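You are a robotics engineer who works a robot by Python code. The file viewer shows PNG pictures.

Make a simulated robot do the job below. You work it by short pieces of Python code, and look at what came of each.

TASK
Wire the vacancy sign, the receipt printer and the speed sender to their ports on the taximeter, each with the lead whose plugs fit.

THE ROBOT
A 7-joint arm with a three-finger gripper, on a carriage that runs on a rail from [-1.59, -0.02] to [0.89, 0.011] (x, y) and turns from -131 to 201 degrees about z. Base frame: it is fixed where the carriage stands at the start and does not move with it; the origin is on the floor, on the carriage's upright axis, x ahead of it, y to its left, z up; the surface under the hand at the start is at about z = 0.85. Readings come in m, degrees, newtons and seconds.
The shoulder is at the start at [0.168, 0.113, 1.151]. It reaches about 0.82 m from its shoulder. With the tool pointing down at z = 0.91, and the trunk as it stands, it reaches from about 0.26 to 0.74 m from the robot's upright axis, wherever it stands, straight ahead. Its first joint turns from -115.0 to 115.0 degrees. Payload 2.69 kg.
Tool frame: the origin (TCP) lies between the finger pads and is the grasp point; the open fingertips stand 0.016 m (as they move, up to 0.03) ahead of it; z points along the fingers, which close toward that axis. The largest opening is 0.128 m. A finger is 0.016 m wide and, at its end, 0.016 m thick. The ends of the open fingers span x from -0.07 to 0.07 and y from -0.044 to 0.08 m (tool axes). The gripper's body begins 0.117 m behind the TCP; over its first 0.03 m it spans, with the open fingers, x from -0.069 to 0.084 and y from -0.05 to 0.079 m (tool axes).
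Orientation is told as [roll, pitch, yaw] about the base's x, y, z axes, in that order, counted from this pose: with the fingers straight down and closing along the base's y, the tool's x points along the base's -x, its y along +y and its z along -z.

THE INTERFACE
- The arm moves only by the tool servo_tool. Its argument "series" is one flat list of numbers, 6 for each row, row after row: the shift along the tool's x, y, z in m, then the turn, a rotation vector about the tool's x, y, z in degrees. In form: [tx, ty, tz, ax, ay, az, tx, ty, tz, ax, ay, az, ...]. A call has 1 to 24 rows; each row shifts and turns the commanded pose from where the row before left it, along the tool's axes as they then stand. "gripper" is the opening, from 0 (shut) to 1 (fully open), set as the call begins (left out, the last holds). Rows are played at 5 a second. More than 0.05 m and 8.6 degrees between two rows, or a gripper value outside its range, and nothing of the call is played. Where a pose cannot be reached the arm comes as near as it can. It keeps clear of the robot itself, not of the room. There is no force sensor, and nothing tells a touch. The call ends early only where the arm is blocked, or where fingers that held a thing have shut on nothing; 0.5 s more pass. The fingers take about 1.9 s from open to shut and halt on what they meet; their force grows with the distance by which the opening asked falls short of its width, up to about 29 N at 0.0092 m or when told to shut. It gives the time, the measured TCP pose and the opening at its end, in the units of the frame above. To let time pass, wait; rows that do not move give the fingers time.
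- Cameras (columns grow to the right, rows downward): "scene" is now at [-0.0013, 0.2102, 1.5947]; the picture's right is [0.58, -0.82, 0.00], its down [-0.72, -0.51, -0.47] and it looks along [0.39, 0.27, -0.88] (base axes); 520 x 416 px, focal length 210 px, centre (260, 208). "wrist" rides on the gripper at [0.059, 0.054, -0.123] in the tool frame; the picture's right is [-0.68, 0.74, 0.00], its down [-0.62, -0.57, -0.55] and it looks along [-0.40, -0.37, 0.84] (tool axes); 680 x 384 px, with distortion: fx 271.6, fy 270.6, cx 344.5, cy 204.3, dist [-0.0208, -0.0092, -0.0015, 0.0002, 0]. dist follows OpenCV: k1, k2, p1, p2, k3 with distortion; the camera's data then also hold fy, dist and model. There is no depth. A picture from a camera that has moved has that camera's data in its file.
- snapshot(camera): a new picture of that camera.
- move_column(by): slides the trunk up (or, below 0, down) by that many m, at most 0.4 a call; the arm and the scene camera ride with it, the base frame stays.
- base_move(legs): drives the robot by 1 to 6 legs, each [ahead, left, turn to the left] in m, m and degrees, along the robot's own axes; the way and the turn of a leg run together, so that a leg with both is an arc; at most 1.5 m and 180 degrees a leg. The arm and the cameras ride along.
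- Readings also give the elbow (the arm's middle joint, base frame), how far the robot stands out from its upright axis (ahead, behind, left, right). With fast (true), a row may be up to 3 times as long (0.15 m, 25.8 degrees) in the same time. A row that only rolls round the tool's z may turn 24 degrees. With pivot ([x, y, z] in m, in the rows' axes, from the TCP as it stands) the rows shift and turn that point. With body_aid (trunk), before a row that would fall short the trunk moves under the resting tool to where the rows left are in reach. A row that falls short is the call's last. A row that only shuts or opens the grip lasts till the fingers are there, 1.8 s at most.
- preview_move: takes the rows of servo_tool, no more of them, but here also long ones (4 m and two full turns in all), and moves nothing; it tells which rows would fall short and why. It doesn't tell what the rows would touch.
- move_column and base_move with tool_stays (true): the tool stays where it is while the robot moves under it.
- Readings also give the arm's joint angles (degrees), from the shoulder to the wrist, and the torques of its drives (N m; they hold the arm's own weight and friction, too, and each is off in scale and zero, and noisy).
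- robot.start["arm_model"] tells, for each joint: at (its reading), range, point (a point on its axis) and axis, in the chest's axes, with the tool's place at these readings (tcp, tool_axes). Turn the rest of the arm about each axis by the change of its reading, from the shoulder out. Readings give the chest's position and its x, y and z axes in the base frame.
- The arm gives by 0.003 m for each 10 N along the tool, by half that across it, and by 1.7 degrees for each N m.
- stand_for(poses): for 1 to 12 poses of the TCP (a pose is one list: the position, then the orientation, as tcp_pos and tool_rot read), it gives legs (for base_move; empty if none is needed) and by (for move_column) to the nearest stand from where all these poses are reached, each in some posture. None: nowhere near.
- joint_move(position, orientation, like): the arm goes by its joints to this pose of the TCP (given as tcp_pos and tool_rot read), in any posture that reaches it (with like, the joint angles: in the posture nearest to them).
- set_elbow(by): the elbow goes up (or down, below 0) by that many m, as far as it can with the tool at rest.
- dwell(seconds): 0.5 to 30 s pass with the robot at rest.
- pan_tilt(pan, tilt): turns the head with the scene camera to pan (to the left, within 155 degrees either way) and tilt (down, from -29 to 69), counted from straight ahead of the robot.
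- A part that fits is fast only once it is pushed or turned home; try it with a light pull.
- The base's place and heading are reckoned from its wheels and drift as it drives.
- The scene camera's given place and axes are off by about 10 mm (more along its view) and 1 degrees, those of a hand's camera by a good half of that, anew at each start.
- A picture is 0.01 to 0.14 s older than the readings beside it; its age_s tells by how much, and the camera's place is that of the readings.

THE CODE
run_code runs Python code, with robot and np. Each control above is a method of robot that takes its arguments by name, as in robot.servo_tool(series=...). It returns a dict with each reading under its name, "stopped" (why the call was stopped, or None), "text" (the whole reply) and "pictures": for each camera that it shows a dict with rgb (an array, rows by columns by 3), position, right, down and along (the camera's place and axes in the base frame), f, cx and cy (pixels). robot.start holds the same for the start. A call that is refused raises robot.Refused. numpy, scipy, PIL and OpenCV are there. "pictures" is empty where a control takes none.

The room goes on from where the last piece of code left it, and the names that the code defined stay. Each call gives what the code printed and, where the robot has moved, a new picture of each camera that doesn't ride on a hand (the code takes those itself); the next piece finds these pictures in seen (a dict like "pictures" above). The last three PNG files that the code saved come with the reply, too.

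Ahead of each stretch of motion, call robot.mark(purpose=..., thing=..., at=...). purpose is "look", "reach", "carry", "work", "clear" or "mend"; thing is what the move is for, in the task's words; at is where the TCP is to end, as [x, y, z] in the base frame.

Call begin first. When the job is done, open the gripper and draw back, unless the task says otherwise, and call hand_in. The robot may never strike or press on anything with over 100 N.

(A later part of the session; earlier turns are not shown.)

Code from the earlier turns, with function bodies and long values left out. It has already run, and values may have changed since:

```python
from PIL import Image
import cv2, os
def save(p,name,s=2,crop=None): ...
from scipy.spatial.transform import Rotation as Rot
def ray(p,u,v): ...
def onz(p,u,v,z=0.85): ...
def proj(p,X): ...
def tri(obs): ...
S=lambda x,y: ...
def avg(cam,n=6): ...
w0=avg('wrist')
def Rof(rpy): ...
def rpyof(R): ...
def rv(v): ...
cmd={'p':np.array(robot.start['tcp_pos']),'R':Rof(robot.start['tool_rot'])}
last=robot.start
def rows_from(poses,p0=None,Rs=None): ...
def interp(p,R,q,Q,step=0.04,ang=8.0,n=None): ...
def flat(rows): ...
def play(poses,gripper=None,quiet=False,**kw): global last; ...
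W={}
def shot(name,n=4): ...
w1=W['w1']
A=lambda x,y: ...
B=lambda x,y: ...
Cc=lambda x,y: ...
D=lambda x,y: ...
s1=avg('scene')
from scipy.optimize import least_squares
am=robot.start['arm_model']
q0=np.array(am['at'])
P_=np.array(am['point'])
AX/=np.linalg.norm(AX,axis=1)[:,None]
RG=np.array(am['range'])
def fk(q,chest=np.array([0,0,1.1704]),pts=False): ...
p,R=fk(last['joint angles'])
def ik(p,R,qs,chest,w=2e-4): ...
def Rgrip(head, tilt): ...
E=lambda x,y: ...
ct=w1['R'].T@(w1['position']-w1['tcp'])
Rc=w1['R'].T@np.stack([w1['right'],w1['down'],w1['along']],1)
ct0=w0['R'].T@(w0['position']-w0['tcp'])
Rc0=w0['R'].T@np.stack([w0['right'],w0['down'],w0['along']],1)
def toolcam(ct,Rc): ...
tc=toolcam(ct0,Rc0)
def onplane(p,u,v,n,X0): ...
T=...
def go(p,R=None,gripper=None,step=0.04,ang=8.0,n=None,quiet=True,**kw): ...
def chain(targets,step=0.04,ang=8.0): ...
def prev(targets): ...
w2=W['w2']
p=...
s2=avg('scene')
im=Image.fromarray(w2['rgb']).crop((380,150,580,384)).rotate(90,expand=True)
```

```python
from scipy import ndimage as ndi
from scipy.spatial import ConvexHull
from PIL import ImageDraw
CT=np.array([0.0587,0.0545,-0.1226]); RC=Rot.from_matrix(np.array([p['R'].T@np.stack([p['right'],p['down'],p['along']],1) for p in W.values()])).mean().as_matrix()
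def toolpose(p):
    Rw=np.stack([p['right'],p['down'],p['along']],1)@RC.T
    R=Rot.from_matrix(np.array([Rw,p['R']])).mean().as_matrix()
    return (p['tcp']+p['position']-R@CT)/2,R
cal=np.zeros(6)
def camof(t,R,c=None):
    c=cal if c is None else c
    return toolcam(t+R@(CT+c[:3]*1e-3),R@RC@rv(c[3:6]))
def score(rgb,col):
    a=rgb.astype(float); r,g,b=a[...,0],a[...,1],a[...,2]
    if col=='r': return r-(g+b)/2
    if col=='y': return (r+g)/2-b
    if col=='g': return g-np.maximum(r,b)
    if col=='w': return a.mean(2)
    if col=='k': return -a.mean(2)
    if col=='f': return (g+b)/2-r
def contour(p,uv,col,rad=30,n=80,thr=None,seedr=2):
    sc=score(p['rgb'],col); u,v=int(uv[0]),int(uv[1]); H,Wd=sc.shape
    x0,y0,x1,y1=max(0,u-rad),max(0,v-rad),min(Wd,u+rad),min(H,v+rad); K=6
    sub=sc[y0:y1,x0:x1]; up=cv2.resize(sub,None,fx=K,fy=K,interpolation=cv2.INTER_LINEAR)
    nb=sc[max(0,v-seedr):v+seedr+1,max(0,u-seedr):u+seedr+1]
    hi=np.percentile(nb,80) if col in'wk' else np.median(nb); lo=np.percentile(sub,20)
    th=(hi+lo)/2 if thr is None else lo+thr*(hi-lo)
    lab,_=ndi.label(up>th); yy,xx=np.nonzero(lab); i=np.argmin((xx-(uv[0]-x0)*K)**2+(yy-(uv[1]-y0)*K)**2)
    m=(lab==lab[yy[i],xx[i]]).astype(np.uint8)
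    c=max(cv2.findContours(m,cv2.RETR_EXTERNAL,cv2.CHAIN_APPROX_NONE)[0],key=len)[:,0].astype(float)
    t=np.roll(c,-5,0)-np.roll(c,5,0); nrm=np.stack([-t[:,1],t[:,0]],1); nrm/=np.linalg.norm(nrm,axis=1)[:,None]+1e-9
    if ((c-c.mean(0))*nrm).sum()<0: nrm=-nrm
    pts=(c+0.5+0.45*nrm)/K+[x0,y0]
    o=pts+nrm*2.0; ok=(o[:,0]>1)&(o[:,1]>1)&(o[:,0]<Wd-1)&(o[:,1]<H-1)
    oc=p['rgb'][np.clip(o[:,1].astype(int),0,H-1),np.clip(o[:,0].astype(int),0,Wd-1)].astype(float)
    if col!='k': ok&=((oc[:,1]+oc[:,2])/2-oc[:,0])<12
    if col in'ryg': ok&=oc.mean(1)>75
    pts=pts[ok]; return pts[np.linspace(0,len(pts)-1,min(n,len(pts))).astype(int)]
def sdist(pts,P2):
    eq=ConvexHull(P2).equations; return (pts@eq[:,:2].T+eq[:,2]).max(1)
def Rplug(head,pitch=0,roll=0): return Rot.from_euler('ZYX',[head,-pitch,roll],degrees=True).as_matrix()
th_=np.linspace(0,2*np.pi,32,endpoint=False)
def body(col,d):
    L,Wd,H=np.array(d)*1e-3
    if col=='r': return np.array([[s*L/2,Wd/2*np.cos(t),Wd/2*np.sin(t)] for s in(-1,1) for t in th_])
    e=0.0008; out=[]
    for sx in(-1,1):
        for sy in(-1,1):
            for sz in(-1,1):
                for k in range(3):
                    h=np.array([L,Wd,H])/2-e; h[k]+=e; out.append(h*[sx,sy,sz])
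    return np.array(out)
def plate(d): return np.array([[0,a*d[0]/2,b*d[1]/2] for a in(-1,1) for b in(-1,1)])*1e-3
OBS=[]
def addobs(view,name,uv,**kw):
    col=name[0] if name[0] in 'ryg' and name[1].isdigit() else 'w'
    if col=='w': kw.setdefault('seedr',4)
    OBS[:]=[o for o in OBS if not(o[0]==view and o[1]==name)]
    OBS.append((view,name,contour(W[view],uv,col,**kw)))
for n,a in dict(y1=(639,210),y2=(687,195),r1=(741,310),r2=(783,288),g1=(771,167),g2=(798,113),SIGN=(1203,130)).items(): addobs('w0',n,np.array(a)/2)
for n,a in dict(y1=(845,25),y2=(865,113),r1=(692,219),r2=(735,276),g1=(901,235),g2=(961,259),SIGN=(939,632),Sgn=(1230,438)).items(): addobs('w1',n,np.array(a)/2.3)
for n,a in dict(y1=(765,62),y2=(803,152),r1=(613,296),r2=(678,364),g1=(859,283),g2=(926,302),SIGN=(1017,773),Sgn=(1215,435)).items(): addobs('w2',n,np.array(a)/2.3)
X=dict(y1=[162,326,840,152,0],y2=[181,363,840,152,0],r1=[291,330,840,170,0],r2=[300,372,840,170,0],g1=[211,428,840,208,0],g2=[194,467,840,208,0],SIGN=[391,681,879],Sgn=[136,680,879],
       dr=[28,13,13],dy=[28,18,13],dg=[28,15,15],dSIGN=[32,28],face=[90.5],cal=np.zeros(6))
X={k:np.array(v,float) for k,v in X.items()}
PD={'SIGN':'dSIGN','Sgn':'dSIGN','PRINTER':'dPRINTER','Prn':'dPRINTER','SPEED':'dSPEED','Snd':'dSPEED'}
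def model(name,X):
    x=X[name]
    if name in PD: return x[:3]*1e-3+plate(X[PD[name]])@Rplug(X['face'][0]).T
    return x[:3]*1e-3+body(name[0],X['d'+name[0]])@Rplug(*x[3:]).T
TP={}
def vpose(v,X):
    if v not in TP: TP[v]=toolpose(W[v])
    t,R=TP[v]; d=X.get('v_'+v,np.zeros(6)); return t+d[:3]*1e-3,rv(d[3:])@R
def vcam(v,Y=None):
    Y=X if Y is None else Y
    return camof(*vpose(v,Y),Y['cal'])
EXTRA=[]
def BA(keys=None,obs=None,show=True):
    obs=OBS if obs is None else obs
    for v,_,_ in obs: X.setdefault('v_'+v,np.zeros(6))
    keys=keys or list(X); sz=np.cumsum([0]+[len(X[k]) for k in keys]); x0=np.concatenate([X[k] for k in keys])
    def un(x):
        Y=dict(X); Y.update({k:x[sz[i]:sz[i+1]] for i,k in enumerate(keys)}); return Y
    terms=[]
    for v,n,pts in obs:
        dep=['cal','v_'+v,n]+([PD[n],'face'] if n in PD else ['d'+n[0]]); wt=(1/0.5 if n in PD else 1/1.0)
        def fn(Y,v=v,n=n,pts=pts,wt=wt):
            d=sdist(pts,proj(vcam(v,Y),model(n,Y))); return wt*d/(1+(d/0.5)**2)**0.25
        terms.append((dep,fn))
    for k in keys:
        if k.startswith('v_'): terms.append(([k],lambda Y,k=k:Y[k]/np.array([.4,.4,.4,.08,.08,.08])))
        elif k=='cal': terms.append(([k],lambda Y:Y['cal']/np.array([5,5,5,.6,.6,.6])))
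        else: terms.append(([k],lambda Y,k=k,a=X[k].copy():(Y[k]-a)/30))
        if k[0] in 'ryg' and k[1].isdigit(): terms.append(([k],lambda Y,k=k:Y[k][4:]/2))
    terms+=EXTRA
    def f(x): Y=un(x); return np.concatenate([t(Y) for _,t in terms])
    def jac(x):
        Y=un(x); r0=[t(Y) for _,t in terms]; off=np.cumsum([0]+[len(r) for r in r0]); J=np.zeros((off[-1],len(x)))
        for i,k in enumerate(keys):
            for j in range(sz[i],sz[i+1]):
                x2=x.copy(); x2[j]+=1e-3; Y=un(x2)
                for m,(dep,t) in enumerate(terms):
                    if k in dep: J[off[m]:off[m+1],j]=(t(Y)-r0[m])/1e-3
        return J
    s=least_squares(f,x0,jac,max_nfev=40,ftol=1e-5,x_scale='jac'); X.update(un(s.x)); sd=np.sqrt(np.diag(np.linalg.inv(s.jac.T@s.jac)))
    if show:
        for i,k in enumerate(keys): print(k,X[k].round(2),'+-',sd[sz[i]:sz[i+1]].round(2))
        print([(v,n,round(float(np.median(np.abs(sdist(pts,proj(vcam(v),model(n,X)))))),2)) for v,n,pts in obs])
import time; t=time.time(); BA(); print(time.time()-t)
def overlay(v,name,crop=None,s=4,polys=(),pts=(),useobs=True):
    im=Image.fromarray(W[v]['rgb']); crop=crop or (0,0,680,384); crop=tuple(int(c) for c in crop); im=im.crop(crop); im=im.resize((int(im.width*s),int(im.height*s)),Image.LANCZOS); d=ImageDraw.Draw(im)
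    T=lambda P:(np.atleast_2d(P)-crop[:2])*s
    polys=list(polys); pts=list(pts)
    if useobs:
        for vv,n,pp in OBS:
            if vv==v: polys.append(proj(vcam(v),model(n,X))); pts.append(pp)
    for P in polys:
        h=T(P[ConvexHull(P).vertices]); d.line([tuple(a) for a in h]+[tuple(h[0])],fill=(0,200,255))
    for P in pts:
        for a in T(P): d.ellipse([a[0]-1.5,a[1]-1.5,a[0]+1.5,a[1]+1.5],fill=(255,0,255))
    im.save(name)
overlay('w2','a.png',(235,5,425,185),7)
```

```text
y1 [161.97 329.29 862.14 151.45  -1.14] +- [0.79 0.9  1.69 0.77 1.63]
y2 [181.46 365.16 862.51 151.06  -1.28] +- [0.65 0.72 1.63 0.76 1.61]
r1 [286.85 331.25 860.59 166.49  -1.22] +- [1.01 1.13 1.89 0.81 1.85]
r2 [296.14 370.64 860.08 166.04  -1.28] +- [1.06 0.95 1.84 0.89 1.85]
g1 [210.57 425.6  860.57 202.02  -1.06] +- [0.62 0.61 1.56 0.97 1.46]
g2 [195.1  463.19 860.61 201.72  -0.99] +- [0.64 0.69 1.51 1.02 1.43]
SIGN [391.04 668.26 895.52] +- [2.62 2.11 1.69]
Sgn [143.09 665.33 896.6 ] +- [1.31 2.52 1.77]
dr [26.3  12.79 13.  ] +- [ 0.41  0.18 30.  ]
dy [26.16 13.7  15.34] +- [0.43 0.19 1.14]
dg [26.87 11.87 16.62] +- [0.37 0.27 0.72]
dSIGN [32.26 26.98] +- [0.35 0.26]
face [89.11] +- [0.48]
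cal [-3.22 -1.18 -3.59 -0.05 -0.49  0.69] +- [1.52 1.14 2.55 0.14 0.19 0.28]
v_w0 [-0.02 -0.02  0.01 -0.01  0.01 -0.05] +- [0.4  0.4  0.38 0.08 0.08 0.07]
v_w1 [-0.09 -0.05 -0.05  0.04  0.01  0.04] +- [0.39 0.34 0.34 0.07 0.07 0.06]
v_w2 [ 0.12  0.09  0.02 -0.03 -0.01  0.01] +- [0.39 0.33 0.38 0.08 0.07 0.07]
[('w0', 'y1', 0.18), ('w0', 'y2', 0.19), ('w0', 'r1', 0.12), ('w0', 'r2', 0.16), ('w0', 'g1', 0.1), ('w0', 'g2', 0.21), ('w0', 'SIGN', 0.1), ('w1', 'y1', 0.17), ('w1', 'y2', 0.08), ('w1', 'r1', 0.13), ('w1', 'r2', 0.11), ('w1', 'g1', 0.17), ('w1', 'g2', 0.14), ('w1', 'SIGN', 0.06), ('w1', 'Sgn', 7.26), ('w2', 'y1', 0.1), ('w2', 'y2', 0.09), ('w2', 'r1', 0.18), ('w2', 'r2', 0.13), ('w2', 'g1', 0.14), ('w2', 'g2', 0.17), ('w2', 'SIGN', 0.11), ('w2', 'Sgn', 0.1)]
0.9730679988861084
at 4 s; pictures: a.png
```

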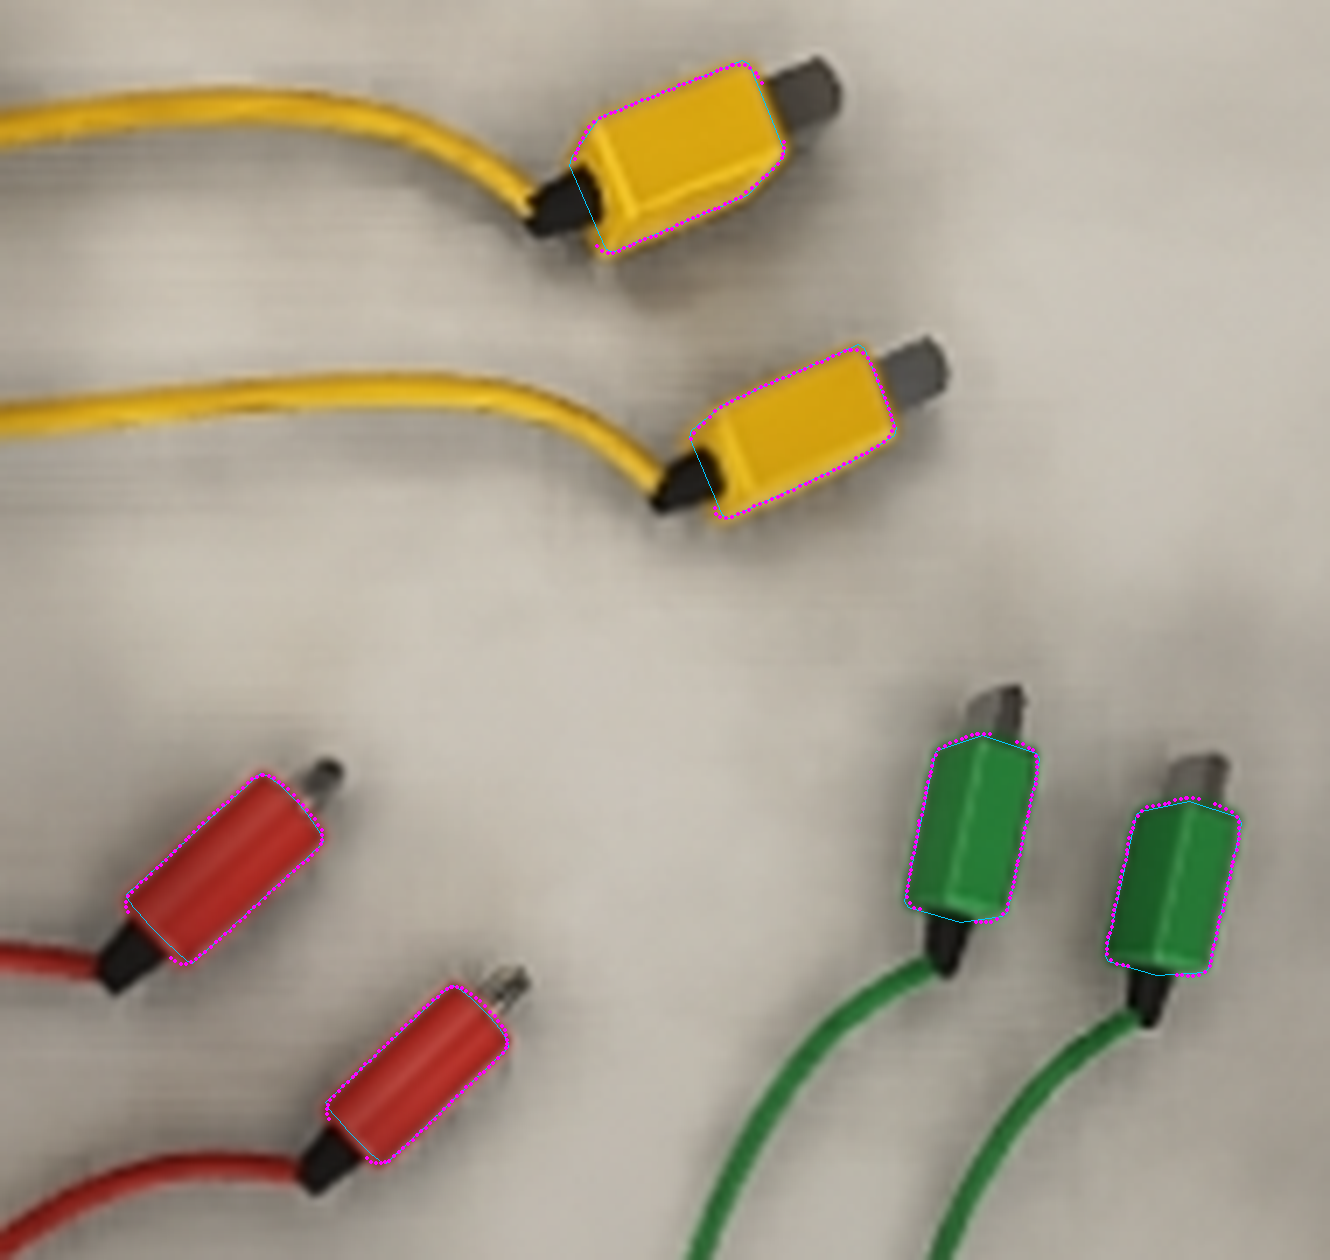

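```python
OBS[:]=[o for o in OBS if not(o[0]=='w1' and o[1]=='Sgn')]
BA(show=False); print(X['r2'],X['cal'])
TILT=65
PIN=np.array([0,-0.008,0.0215])
def hv(h): return np.array([np.cos(np.radians(h)),np.sin(np.radians(h)),0])
UP=np.array([0,0,1.])
h=X['r2'][3]; Rg=Rgrip(h,TILT); g=X['r2'][:3]*1e-3-0.007*hv(h)+0.002*UP
pre=g+0.04*UP-0.025*hv(h)
prev([(pre-Rg@PIN,Rg),(g-Rg@PIN,Rg),(g+0.06*UP-Rg@PIN,Rg),([0.39,0.58,0.92],Rgrip(90,TILT)),([0.39,0.63,0.91],Rgrip(90,TILT))])
robot.mark(purpose='reach',thing='red lead, first plug',at=list(g-Rg@PIN))
r=go(pre-Rg@PIN,Rg,gripper=0.2,n=8,quiet=False)
save(shot('w3'),'w3.png',2.3)
```

```text
[296.493  370.873  860.2407 166.0936  -1.2797] [-3.091  -2.0314 -4.3146  0.0057 -0.3449  0.6335]
every row is in reach
time_s: 6.3
tcp_pos: [0.3411, 0.3599, 0.9169]
tool_rot: [64.7, 0.1, 76.3]
finger_gap: 0.0251
joint angles: [-13.1, -22.1, 77.2, 65.0, 6.6, 111.7, -98.8]
joint torques: [-0.2, -0.03, -17.18, -3.05, 0.85, 1.46, 0.04]
elbow: [0.4451, 0.2024, 1.1994]
joints allow a turn about the tool's z of: [280.0, -80.0]
trunk travel left (down, up): [-0.788, 0.202]
robot x, y, heading: [0.0041, 0.0003, -0.2]
stands out: [1.101, 1.801, 0.402, 0.219]
chest position: [0.0002, 0.0002, 1.1704]
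chest axes: [[1.0, 0.0, -0.0002], [0.0, 1.0, 0.0], [0.0002, 0.0, 1.0]]
head pan, tilt: [35.2, 61.7]
cmd [0.3432 0.3593 0.9186] [65.      0.     76.0936] meas-cmd mm [-2.0877  0.5883 -1.6775] deg [-0.17 -0.27  0.21] gap 0.0251
at 6 s; pictures: scene, w3.png
```

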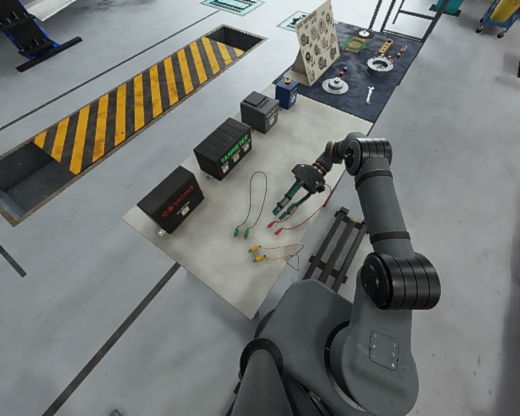

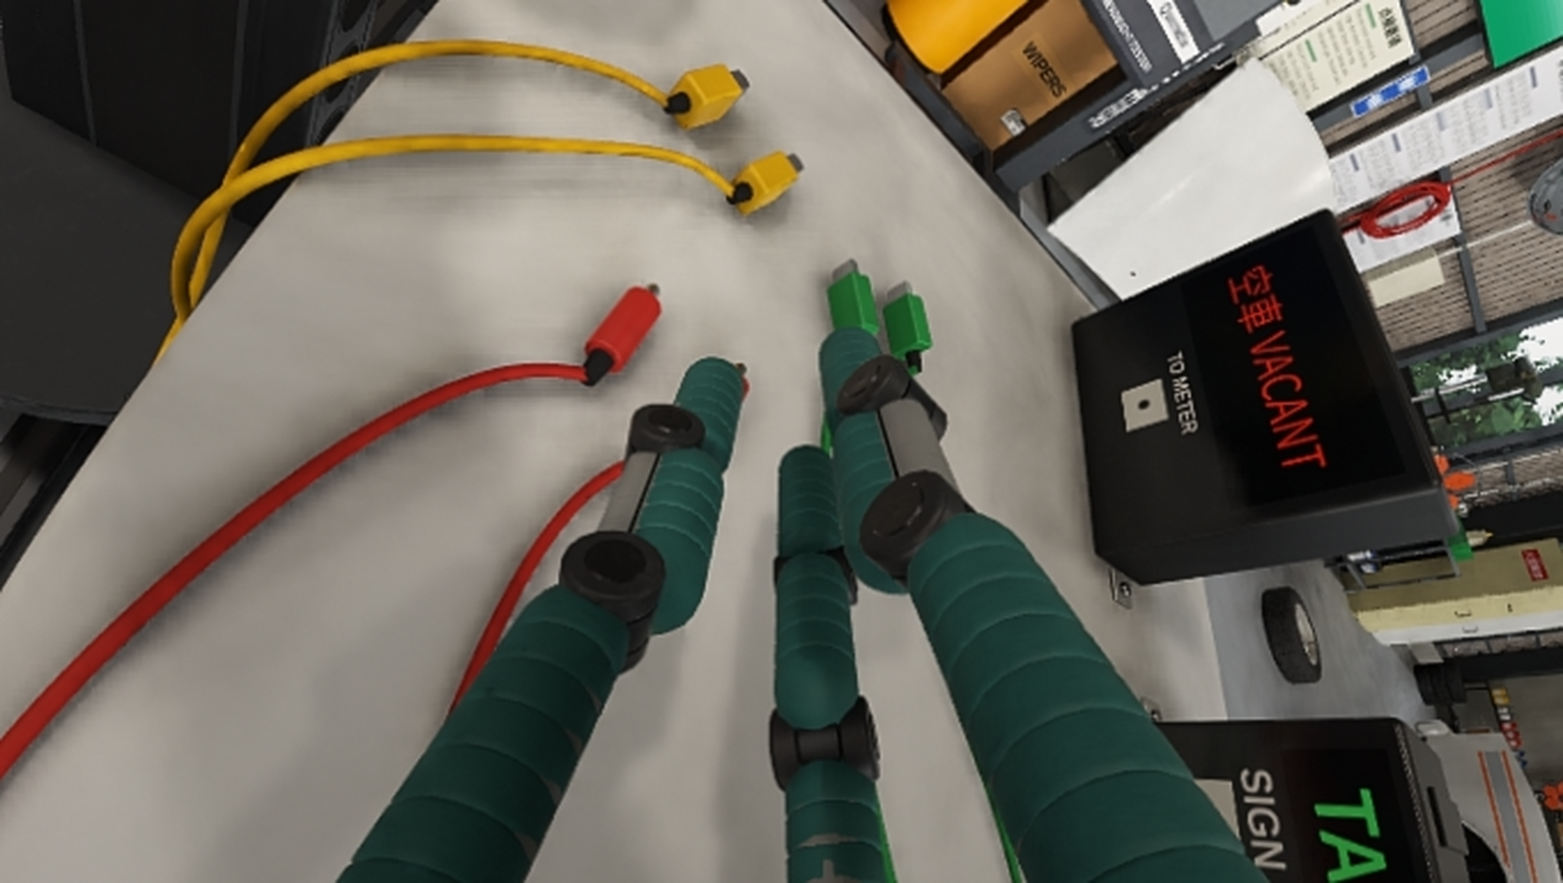

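```python
for n,a in dict(y1=(712,92),y2=(770,178),r1=(627,325),g1=(850,300),g2=(910,320),Sgn=(1145,405)).items(): addobs('w3',n,np.array(a)/2.3)
X['table']=np.array([853.])
for k in ['y1','y2','r1','r2','g1','g2']:
    EXTRA.append(([k,'table','d'+k[0]],lambda Y,k=k:np.array([(Y[k][2]-Y['d'+k[0]][1 if k[0]=='r' else 2]/2-Y['table'][0])/0.4])))
BA()
def sphere(c,r=0.008):
    g=np.random.RandomState(0).randn(600,3); return c+r*g/np.linalg.norm(g,axis=1)[:,None]
def tcam(): return camof(np.zeros(3),np.eye(3),X['cal'])
def fing(gap,z=0.0215): return [np.array([(gap/2+0.008)*np.cos(a),(gap/2+0.008)*np.sin(a),z]) for a in np.radians([90,210,330])]
overlay('w3','a.png',(240,100,440,280),7,polys=[proj(tcam(),sphere(c)) for c in fing(0.0251)])
overlay('w2','b.png',(150,50,550,330),3.5,polys=[proj(tcam(),sphere(c)) for c in fing(0.128,0.008)])
```

```text
y1 [161.61 328.53 858.33 151.73  -1.01] +- [0.57 0.86 0.9  0.61 1.25]
y2 [181.12 364.88 858.31 151.5   -1.35] +- [0.52 0.69 0.89 0.57 1.35]
r1 [288.01 330.99 856.01 166.88  -1.68] +- [0.96 0.97 0.94 0.53 1.53]
r2 [297.02 370.81 856.14 166.23  -1.26] +- [1.01 0.81 0.97 0.86 1.86]
g1 [210.34 425.64 858.18 202.4   -0.79] +- [0.58 0.57 0.86 0.92 1.12]
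g2 [194.67 463.4  858.38 202.    -0.61] +- [0.55 0.62 0.84 0.99 1.1 ]
SIGN [391.71 671.47 892.69] +- [2.02 1.88 1.07]
Sgn [141.57 666.94 895.19] +- [0.83 2.21 1.01]
dr [26.68 12.9  13.  ] +- [ 0.38  0.15 30.  ]
dy [26.3  13.54 17.13] +- [0.37 0.15 0.44]
dg [27.49 11.71 17.83] +- [0.33 0.21 0.34]
dSIGN [33.01 26.8 ] +- [0.29 0.23]
face [90.51] +- [0.32]
cal [-2.3  -3.11 -3.94  0.07 -0.19  0.58] +- [1.18 0.92 2.16 0.11 0.12 0.18]
v_w0 [-0.11 -0.09 -0.1  -0.02  0.04 -0.03] +- [0.39 0.39 0.38 0.08 0.08 0.06]
v_w1 [-0.38 -0.24  0.18  0.05  0.01  0.05] +- [0.37 0.32 0.34 0.07 0.07 0.05]
v_w2 [ 0.56  0.14 -0.43 -0.06 -0.01  0.  ] +- [0.31 0.27 0.32 0.07 0.07 0.06]
table [849.58] +- [0.93]
v_w3 [-0.06  0.21  0.37  0.02  0.01 -0.04] +- [0.37 0.3  0.36 0.08 0.07 0.07]
[('w0', 'y1', 0.15), ('w0', 'y2', 0.27), ('w0', 'r1', 0.1), ('w0', 'r2', 0.17), ('w0', 'g1', 0.11), ('w0', 'g2', 0.32), ('w0', 'SIGN', 0.05), ('w1', 'y1', 0.31), ('w1', 'y2', 0.11), ('w1', 'r1', 0.13), ('w1', 'r2', 0.09), ('w1', 'g1', 0.2), ('w1', 'g2', 0.21), ('w1', 'SIGN', 0.07), ('w2', 'y1', 0.1), ('w2', 'y2', 0.14), ('w2', 'r1', 0.21), ('w2', 'r2', 0.13), ('w2', 'g1', 0.15), ('w2', 'g2', 0.12), ('w2', 'SIGN', 0.06), ('w2', 'Sgn', 0.06), ('w3', 'y1', 0.15), ('w3', 'y2', 0.16), ('w3', 'r1', 0.07), ('w3', 'g1', 0.22), ('w3', 'g2', 0.21), ('w3', 'Sgn', 0.08)]
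at 6 s; pictures: a.png, b.png
```

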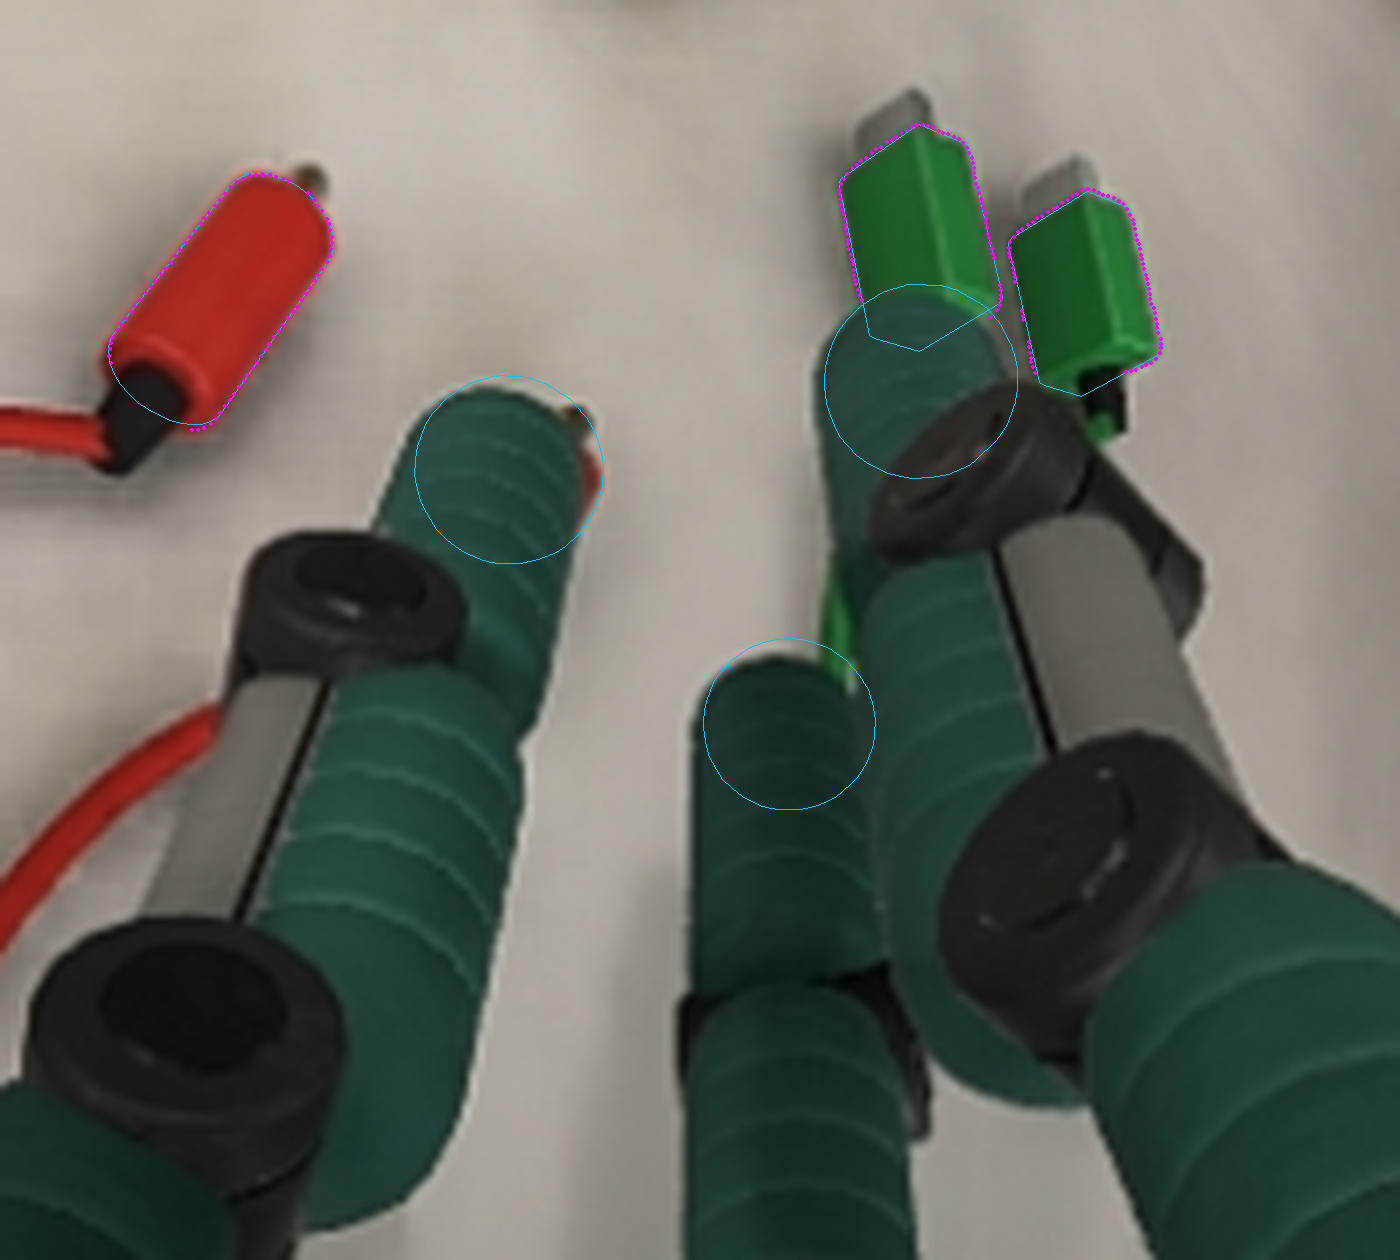

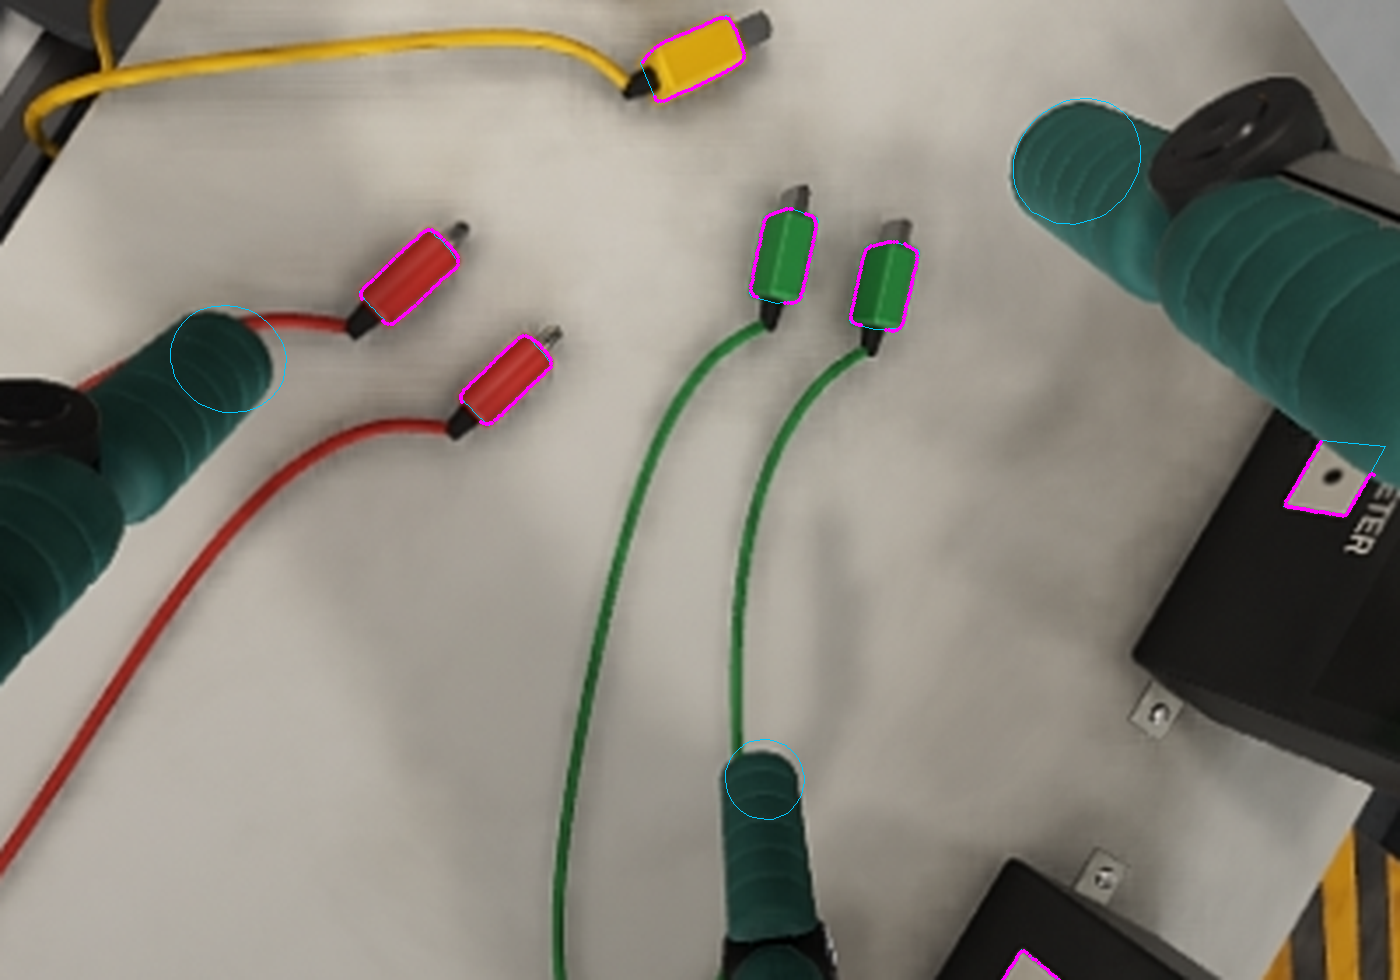

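```python
def edgefit(p,P2,col,n=60,rng=4,keep=None,ming=8):
    # sub-pixel edge points near the hull of P2 (score falls outward)
    sc=score(p['rgb'],col) if isinstance(col,str) else col; h=P2[ConvexHull(P2).vertices]; h=np.vstack([h,h[:1]]); L=np.r_[0,np.cumsum(np.linalg.norm(np.diff(h,axis=0),axis=1))]; out=[]
    for s in (np.arange(n)+.5)*L[-1]/n:
        i=np.searchsorted(L,s)-1; t=(h[i+1]-h[i])/(L[i+1]-L[i]); a=h[i]+t*(s-L[i]); nn=np.array([t[1],-t[0]])
        if nn@(a-h.mean(0))<0: nn=-nn
        if keep and not keep(a,nn): continue
        ds=np.arange(-rng,rng+.01,.1); Q=a+ds[:,None]*nn
        v=ndi.map_coordinates(sc,[Q[:,1]-.5,Q[:,0]-.5],order=1,mode='nearest'); gr=-ndi.gaussian_filter1d(v,6,order=1,mode='nearest')*10; j=gr.argmax()
        if gr[j]>ming and 3<j<len(ds)-4: out.append(Q[j])
    return np.array(out).reshape(-1,2)
def tipshape(c,r=0.008,e=0.005,back=0.012):
    # rounded finger end; c is 8 mm behind the very end
    out=[]
    for a in np.linspace(0,np.pi/2,7):
        rr=r-e+e*np.cos(a); z=0.008-e+e*np.sin(a); out+=[[rr*np.cos(t),rr*np.sin(t),z] for t in th_]
    out+=[[r*np.cos(t),r*np.sin(t),-back] for t in th_]
    return c+np.array(out)
FO=[]
for v,gap,z,idx in[('w2',0.128,0.008,[0,1,2]),('w3',0.0251,0.0205,[0,1,2])]:
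    for i in idx:
        c=fing(gap,z)[i]; d=proj(tcam(),[c+[0,0,.005]])[0]-proj(tcam(),[c])[0]; d/=np.linalg.norm(d)
        def keep(a,nn):
            o=(a+nn*4).astype(int); return nn@d>-0.15 and W[v]['rgb'][o[1],o[0]].min()>110
        pts=edgefit(W[v],proj(tcam(),tipshape(c)),'k',n=70,rng=5,keep=keep,ming=25); FO.append((v,gap,i,pts))
X['fz']=np.array([8.,21.,8.,5.])
def fres(Y):
    tc=camof(np.zeros(3),np.eye(3),Y['cal']); f=Y['fz']*1e-3; out=[]
    for v,gap,i,pts in FO:
        d=sdist(pts,proj(tc,tipshape(fing(gap,f[0 if v=='w2' else 1])[i],f[2],f[3]))); out.append(d/(1+(d/.5)**2)**.25/1.5)
    return np.concatenate(out+[(Y['fz']-[8,21.5,8,5])/[1,1,.5,2]])
EXTRA.append((['cal','fz'],fres)); BA()
f=X['fz']*1e-3
overlay('w3','a.png',(240,100,440,280),6,polys=[proj(tcam(),tipshape(c,f[2],f[3])) for c in fing(0.0251,f[1])],pts=[p for v,_,_,p in FO if v=='w3'])
def rect(v,O,ex,ey,w,h,res=0.0001,cam=None):
    a=(np.arange(int(w/res))+.5)*res-w/2; b=h/2-(np.arange(int(h/res))+.5)*res; aa,bb=np.meshgrid(a,b)
    P=O+aa.reshape(-1,1)*ex+bb.reshape(-1,1)*ey; uv=(proj(cam or vcam(v),P)-.5).reshape(len(b),len(a),2).astype(np.float32)
    im=cv2.remap(W[v]['rgb'],uv[...,0],uv[...,1],cv2.INTER_CUBIC)
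    for t in np.arange(-40,41)*0.005:
        for s in np.arange(-40,41)*0.005:
            if abs(t)<w/2 and abs(s)<h/2: cv2.circle(im,(int((t+w/2)/res),int((h/2-s)/res)),2 if t==0 or s==0 else 1,(0,200,255),-1)
    return im
ex=np.array([1.,0,0]); yf=X['SIGN'][1]*1e-3
pp={n:onplane(vcam('w1'),*E(*a),np.array([0,1.,0]),np.array([0,yf+0.002,0])) for n,a in dict(PRINTER=(657,508),Prn=(1090,227),Snd=(1410,22)).items()}; print(pp)
ims=[rect('w1',X['SIGN']*1e-3,ex,UP,.045,.04)]+[rect('w1',p,ex,UP,.045,.04) for p in pp.values()]+[rect('w2',(X['SIGN']*1e-3+pp['PRINTER'])/2,ex,UP,.045,.04),rect('w3',X['Sgn']*1e-3,ex,UP,.045,.04)]
Image.fromarray(np.vstack([np.hstack(ims[:3]),np.hstack(ims[3:])])).save('b.png')
save(W['w3'],'c.png',10,(280,15,420,170))
```

```text
y1 [161.67 329.45 859.11 151.75  -0.99] +- [0.49 0.42 0.62 0.58 1.25]
y2 [180.94 365.41 859.13 151.53  -1.34] +- [0.46 0.37 0.63 0.54 1.36]
r1 [286.59 331.98 856.95 166.93  -1.59] +- [0.57 0.34 0.63 0.5  1.54]
r2 [295.52 371.38 857.   166.26  -1.29] +- [0.6  0.34 0.71 0.85 1.86]
g1 [209.78 425.52 859.01 202.47  -0.86] +- [0.47 0.41 0.6  0.9  1.12]
g2 [194.23 462.88 859.15 202.08  -0.65] +- [0.47 0.49 0.61 0.98 1.1 ]
SIGN [388.86 668.7  893.5 ] +- [0.92 1.17 0.82]
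Sgn [141.48 664.15 895.42] +- [0.76 1.42 0.88]
dr [26.37 12.77 13.  ] +- [ 0.33  0.12 30.  ]
dy [26.04 13.39 16.91] +- [0.34 0.13 0.41]
dg [27.23 11.58 17.63] +- [0.29 0.2  0.31]
dSIGN [32.63 26.52] +- [0.19 0.15]
face [90.58] +- [0.3]
cal [-3.12 -2.09 -0.52  0.   -0.24  0.5 ] +- [0.25 0.27 1.17 0.09 0.08 0.08]
v_w0 [-0.18 -0.21 -0.16 -0.04  0.06 -0.04] +- [0.37 0.35 0.34 0.07 0.07 0.06]
v_w1 [-0.42 -0.07  0.12  0.07  0.02  0.05] +- [0.34 0.29 0.33 0.06 0.07 0.05]
v_w2 [ 0.63  0.14 -0.3  -0.05 -0.01  0.  ] +- [0.29 0.26 0.3  0.06 0.07 0.05]
table [850.51] +- [0.63]
v_w3 [-0.02  0.16  0.35  0.02  0.01 -0.04] +- [0.35 0.28 0.35 0.07 0.07 0.06]
fz [ 7.74 21.17  7.9   6.29] +- [0.71 0.73 0.09 1.39]
[('w0', 'y1', 0.14), ('w0', 'y2', 0.25), ('w0', 'r1', 0.11), ('w0', 'r2', 0.18), ('w0', 'g1', 0.1), ('w0', 'g2', 0.36), ('w0', 'SIGN', 0.06), ('w1', 'y1', 0.32), ('w1', 'y2', 0.1), ('w1', 'r1', 0.13), ('w1', 'r2', 0.1), ('w1', 'g1', 0.2), ('w1', 'g2', 0.2), ('w1', 'SIGN', 0.06), ('w2', 'y1', 0.1), ('w2', 'y2', 0.15), ('w2', 'r1', 0.21), ('w2', 'r2', 0.12), ('w2', 'g1', 0.14), ('w2', 'g2', 0.13), ('w2', 'SIGN', 0.05), ('w2', 'Sgn', 0.06), ('w3', 'y1', 0.14), ('w3', 'y2', 0.16), ('w3', 'r1', 0.08), ('w3', 'g1', 0.22), ('w3', 'g2', 0.22), ('w3', 'Sgn', 0.08)]
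{'PRINTER': array([0.5411, 0.6707, 0.8916]), 'Prn': array([0.7533, 0.6707, 0.8939]), 'Snd': array([0.9589, 0.6707, 0.8962])}
at 6 s; pictures: a.png, b.png, c.png
```

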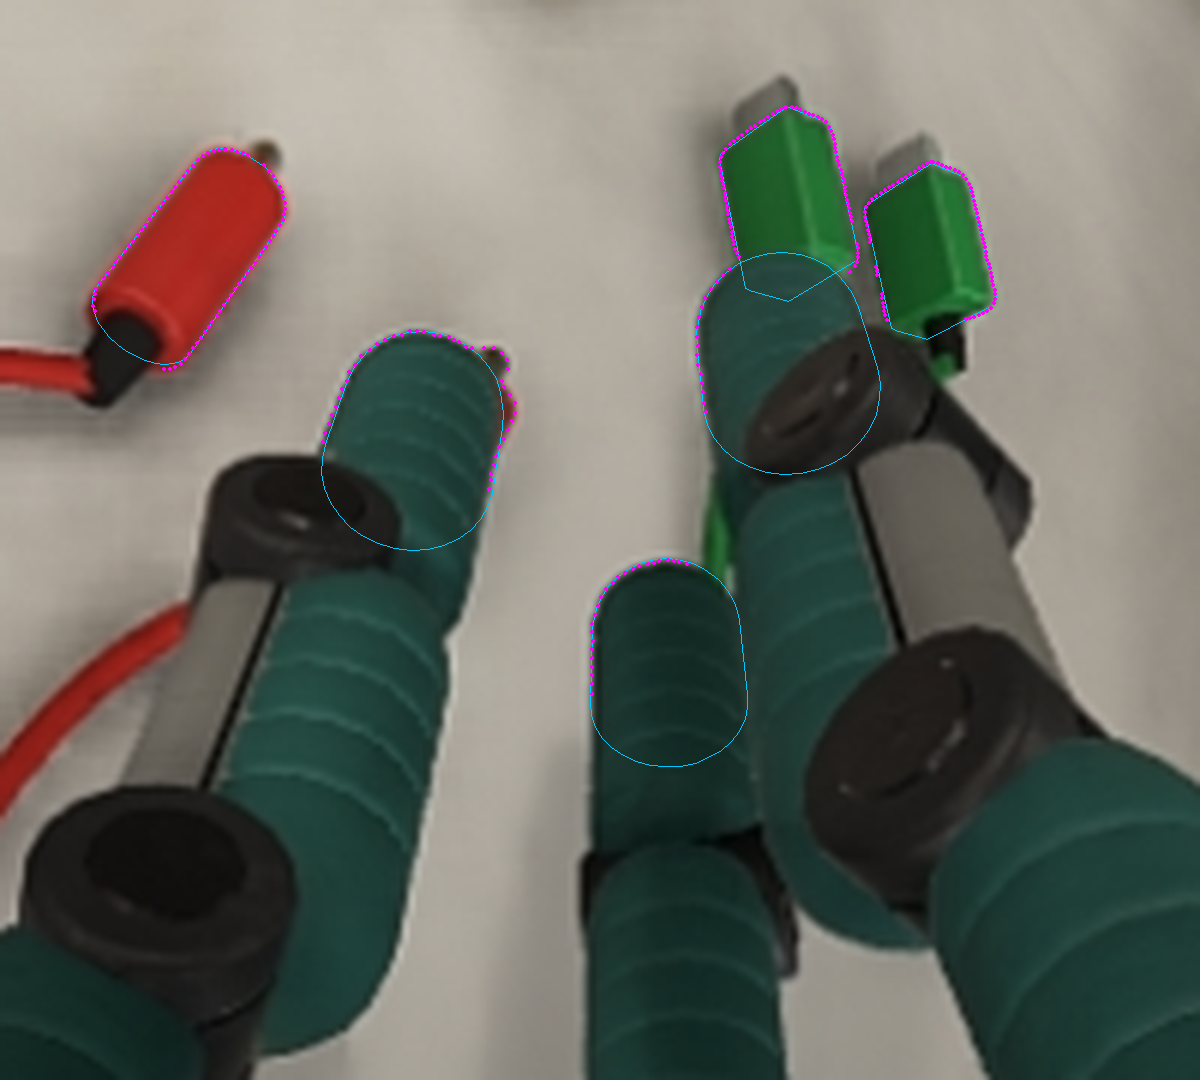

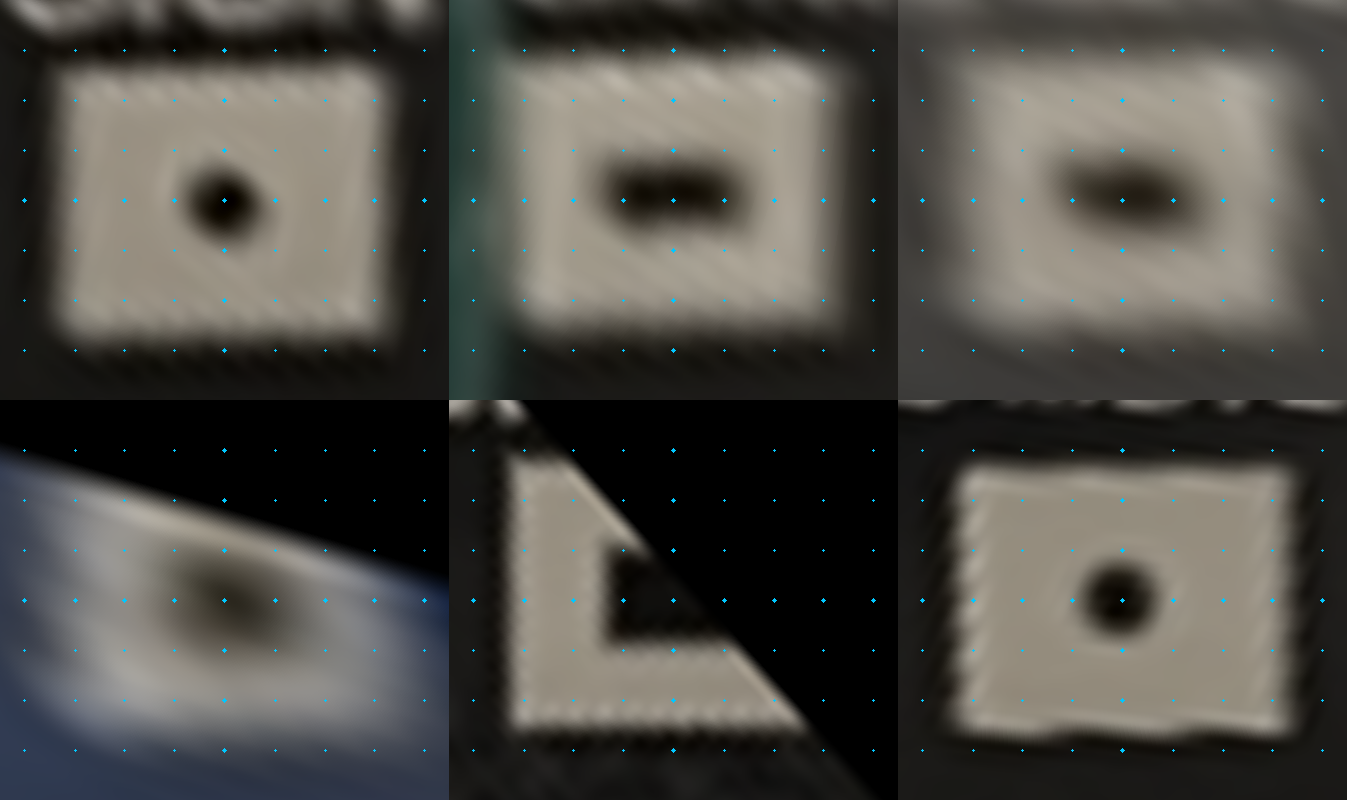

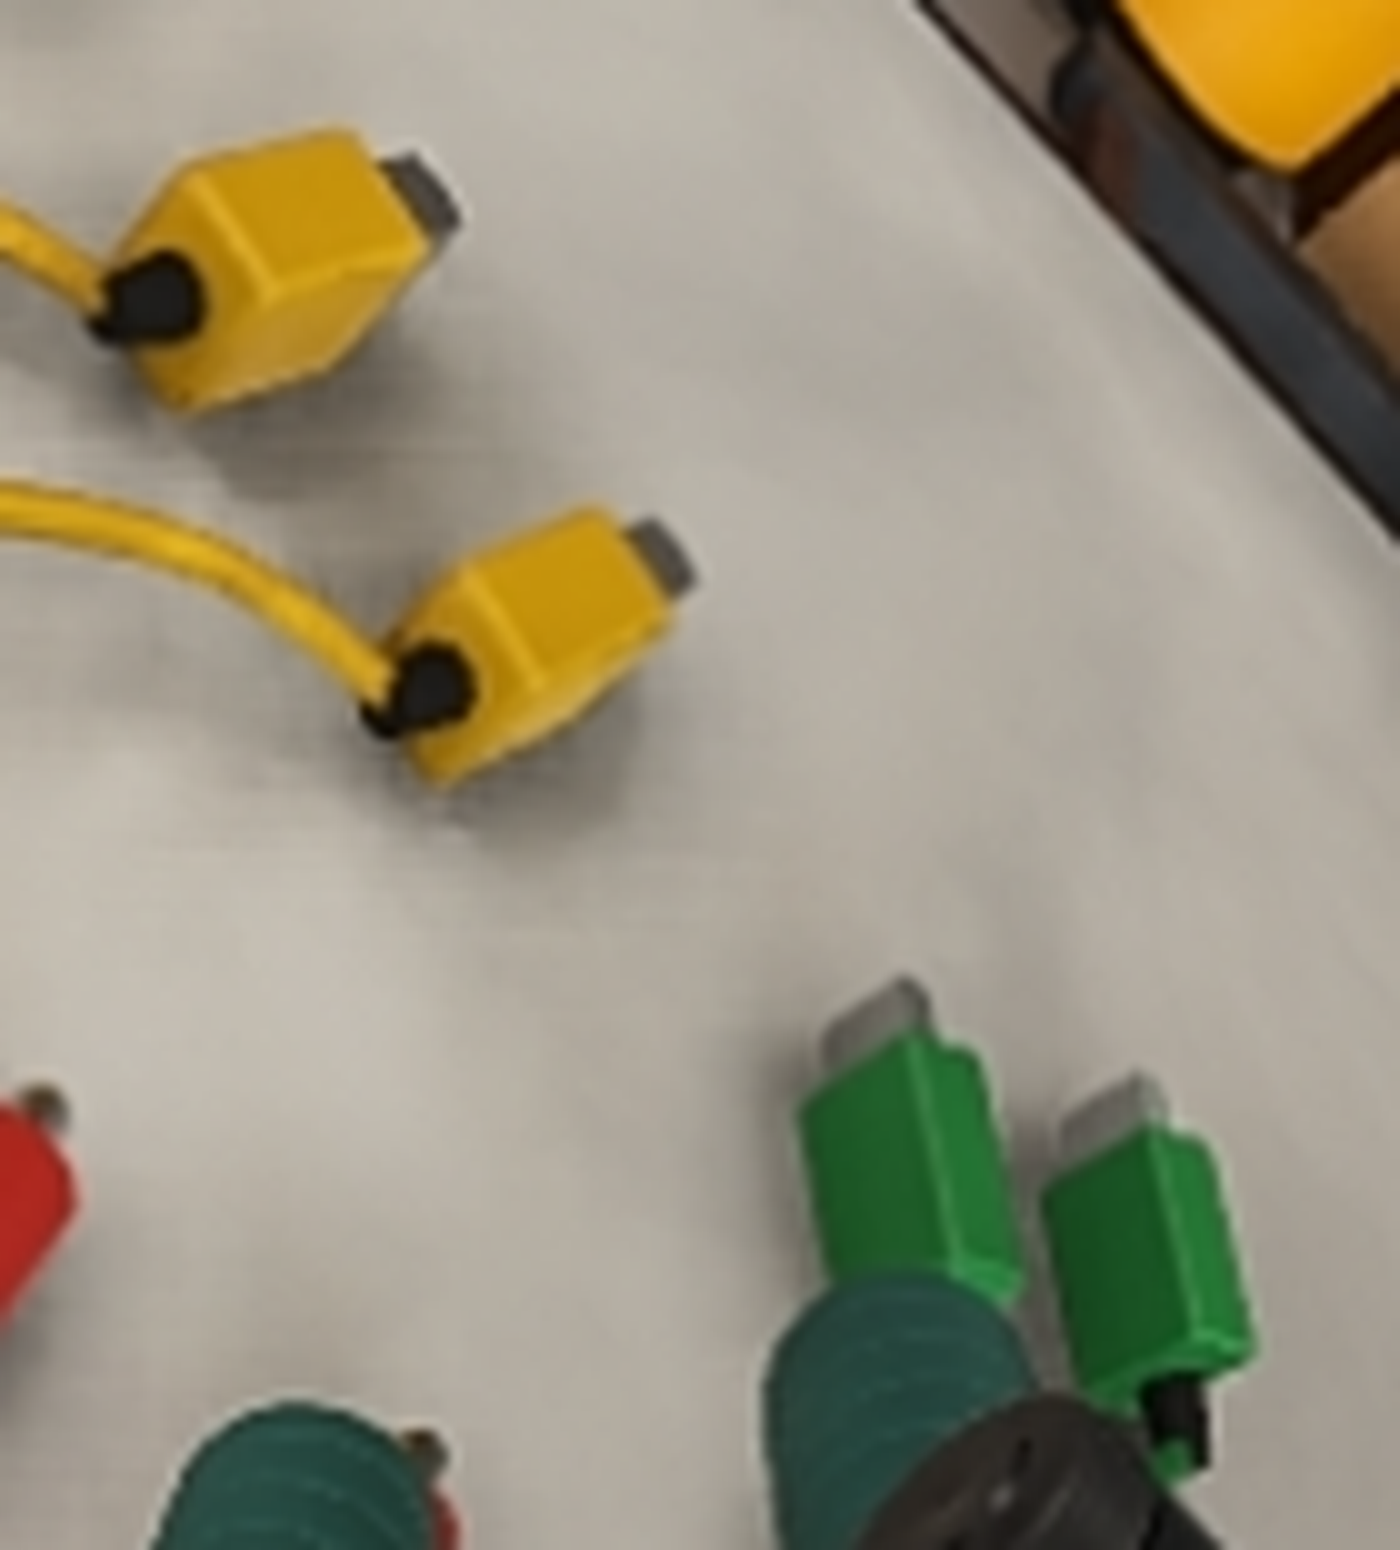

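```python
PIN=np.array([0,-0.008,0.0212])
def truepose(v): return vpose(v,X)
def sync(v):
    # rows are relative, so take the best estimate of the true pose as the pose to count from
    t,R=truepose(v); cmd['p'],cmd['R']=t.copy(),R.copy()
sync('w3')
h=166.6; Rg=Rgrip(h,TILT); g=X['r2'][:3]*1e-3-0.0065*hv(h); g[2]=X['table'][0]*1e-3+0.0083
r=play(chain([(g+0.018*UP-0.006*hv(h)-Rg@PIN,Rg),(g+0.007*UP-Rg@PIN,Rg)],step=0.015),quiet=True)
p=shot('w4')
def autoobs(v,names,**kw):
    for n in names:
        uv=proj(vcam(v),X[n][:3]*1e-3)[0]
        if 8<uv[0]<672 and 8<uv[1]<376: addobs(v,n,uv,**kw)
overlay('w4','a.png',(200,60,460,280),6,polys=[proj(vcam('w4'),model(n,X)) for n in['r1','r2','g1','g2']])
save(p,'b.png',2)
```

```text
cmd [0.3172 0.3662 0.882 ] [65.   0.  76.6] meas-cmd mm [-0.0433 -0.7048  0.5828] deg [ 0.22  0.05 -0.3 ] gap 0.0251
at 8 s; pictures: scene, a.png, b.png
```

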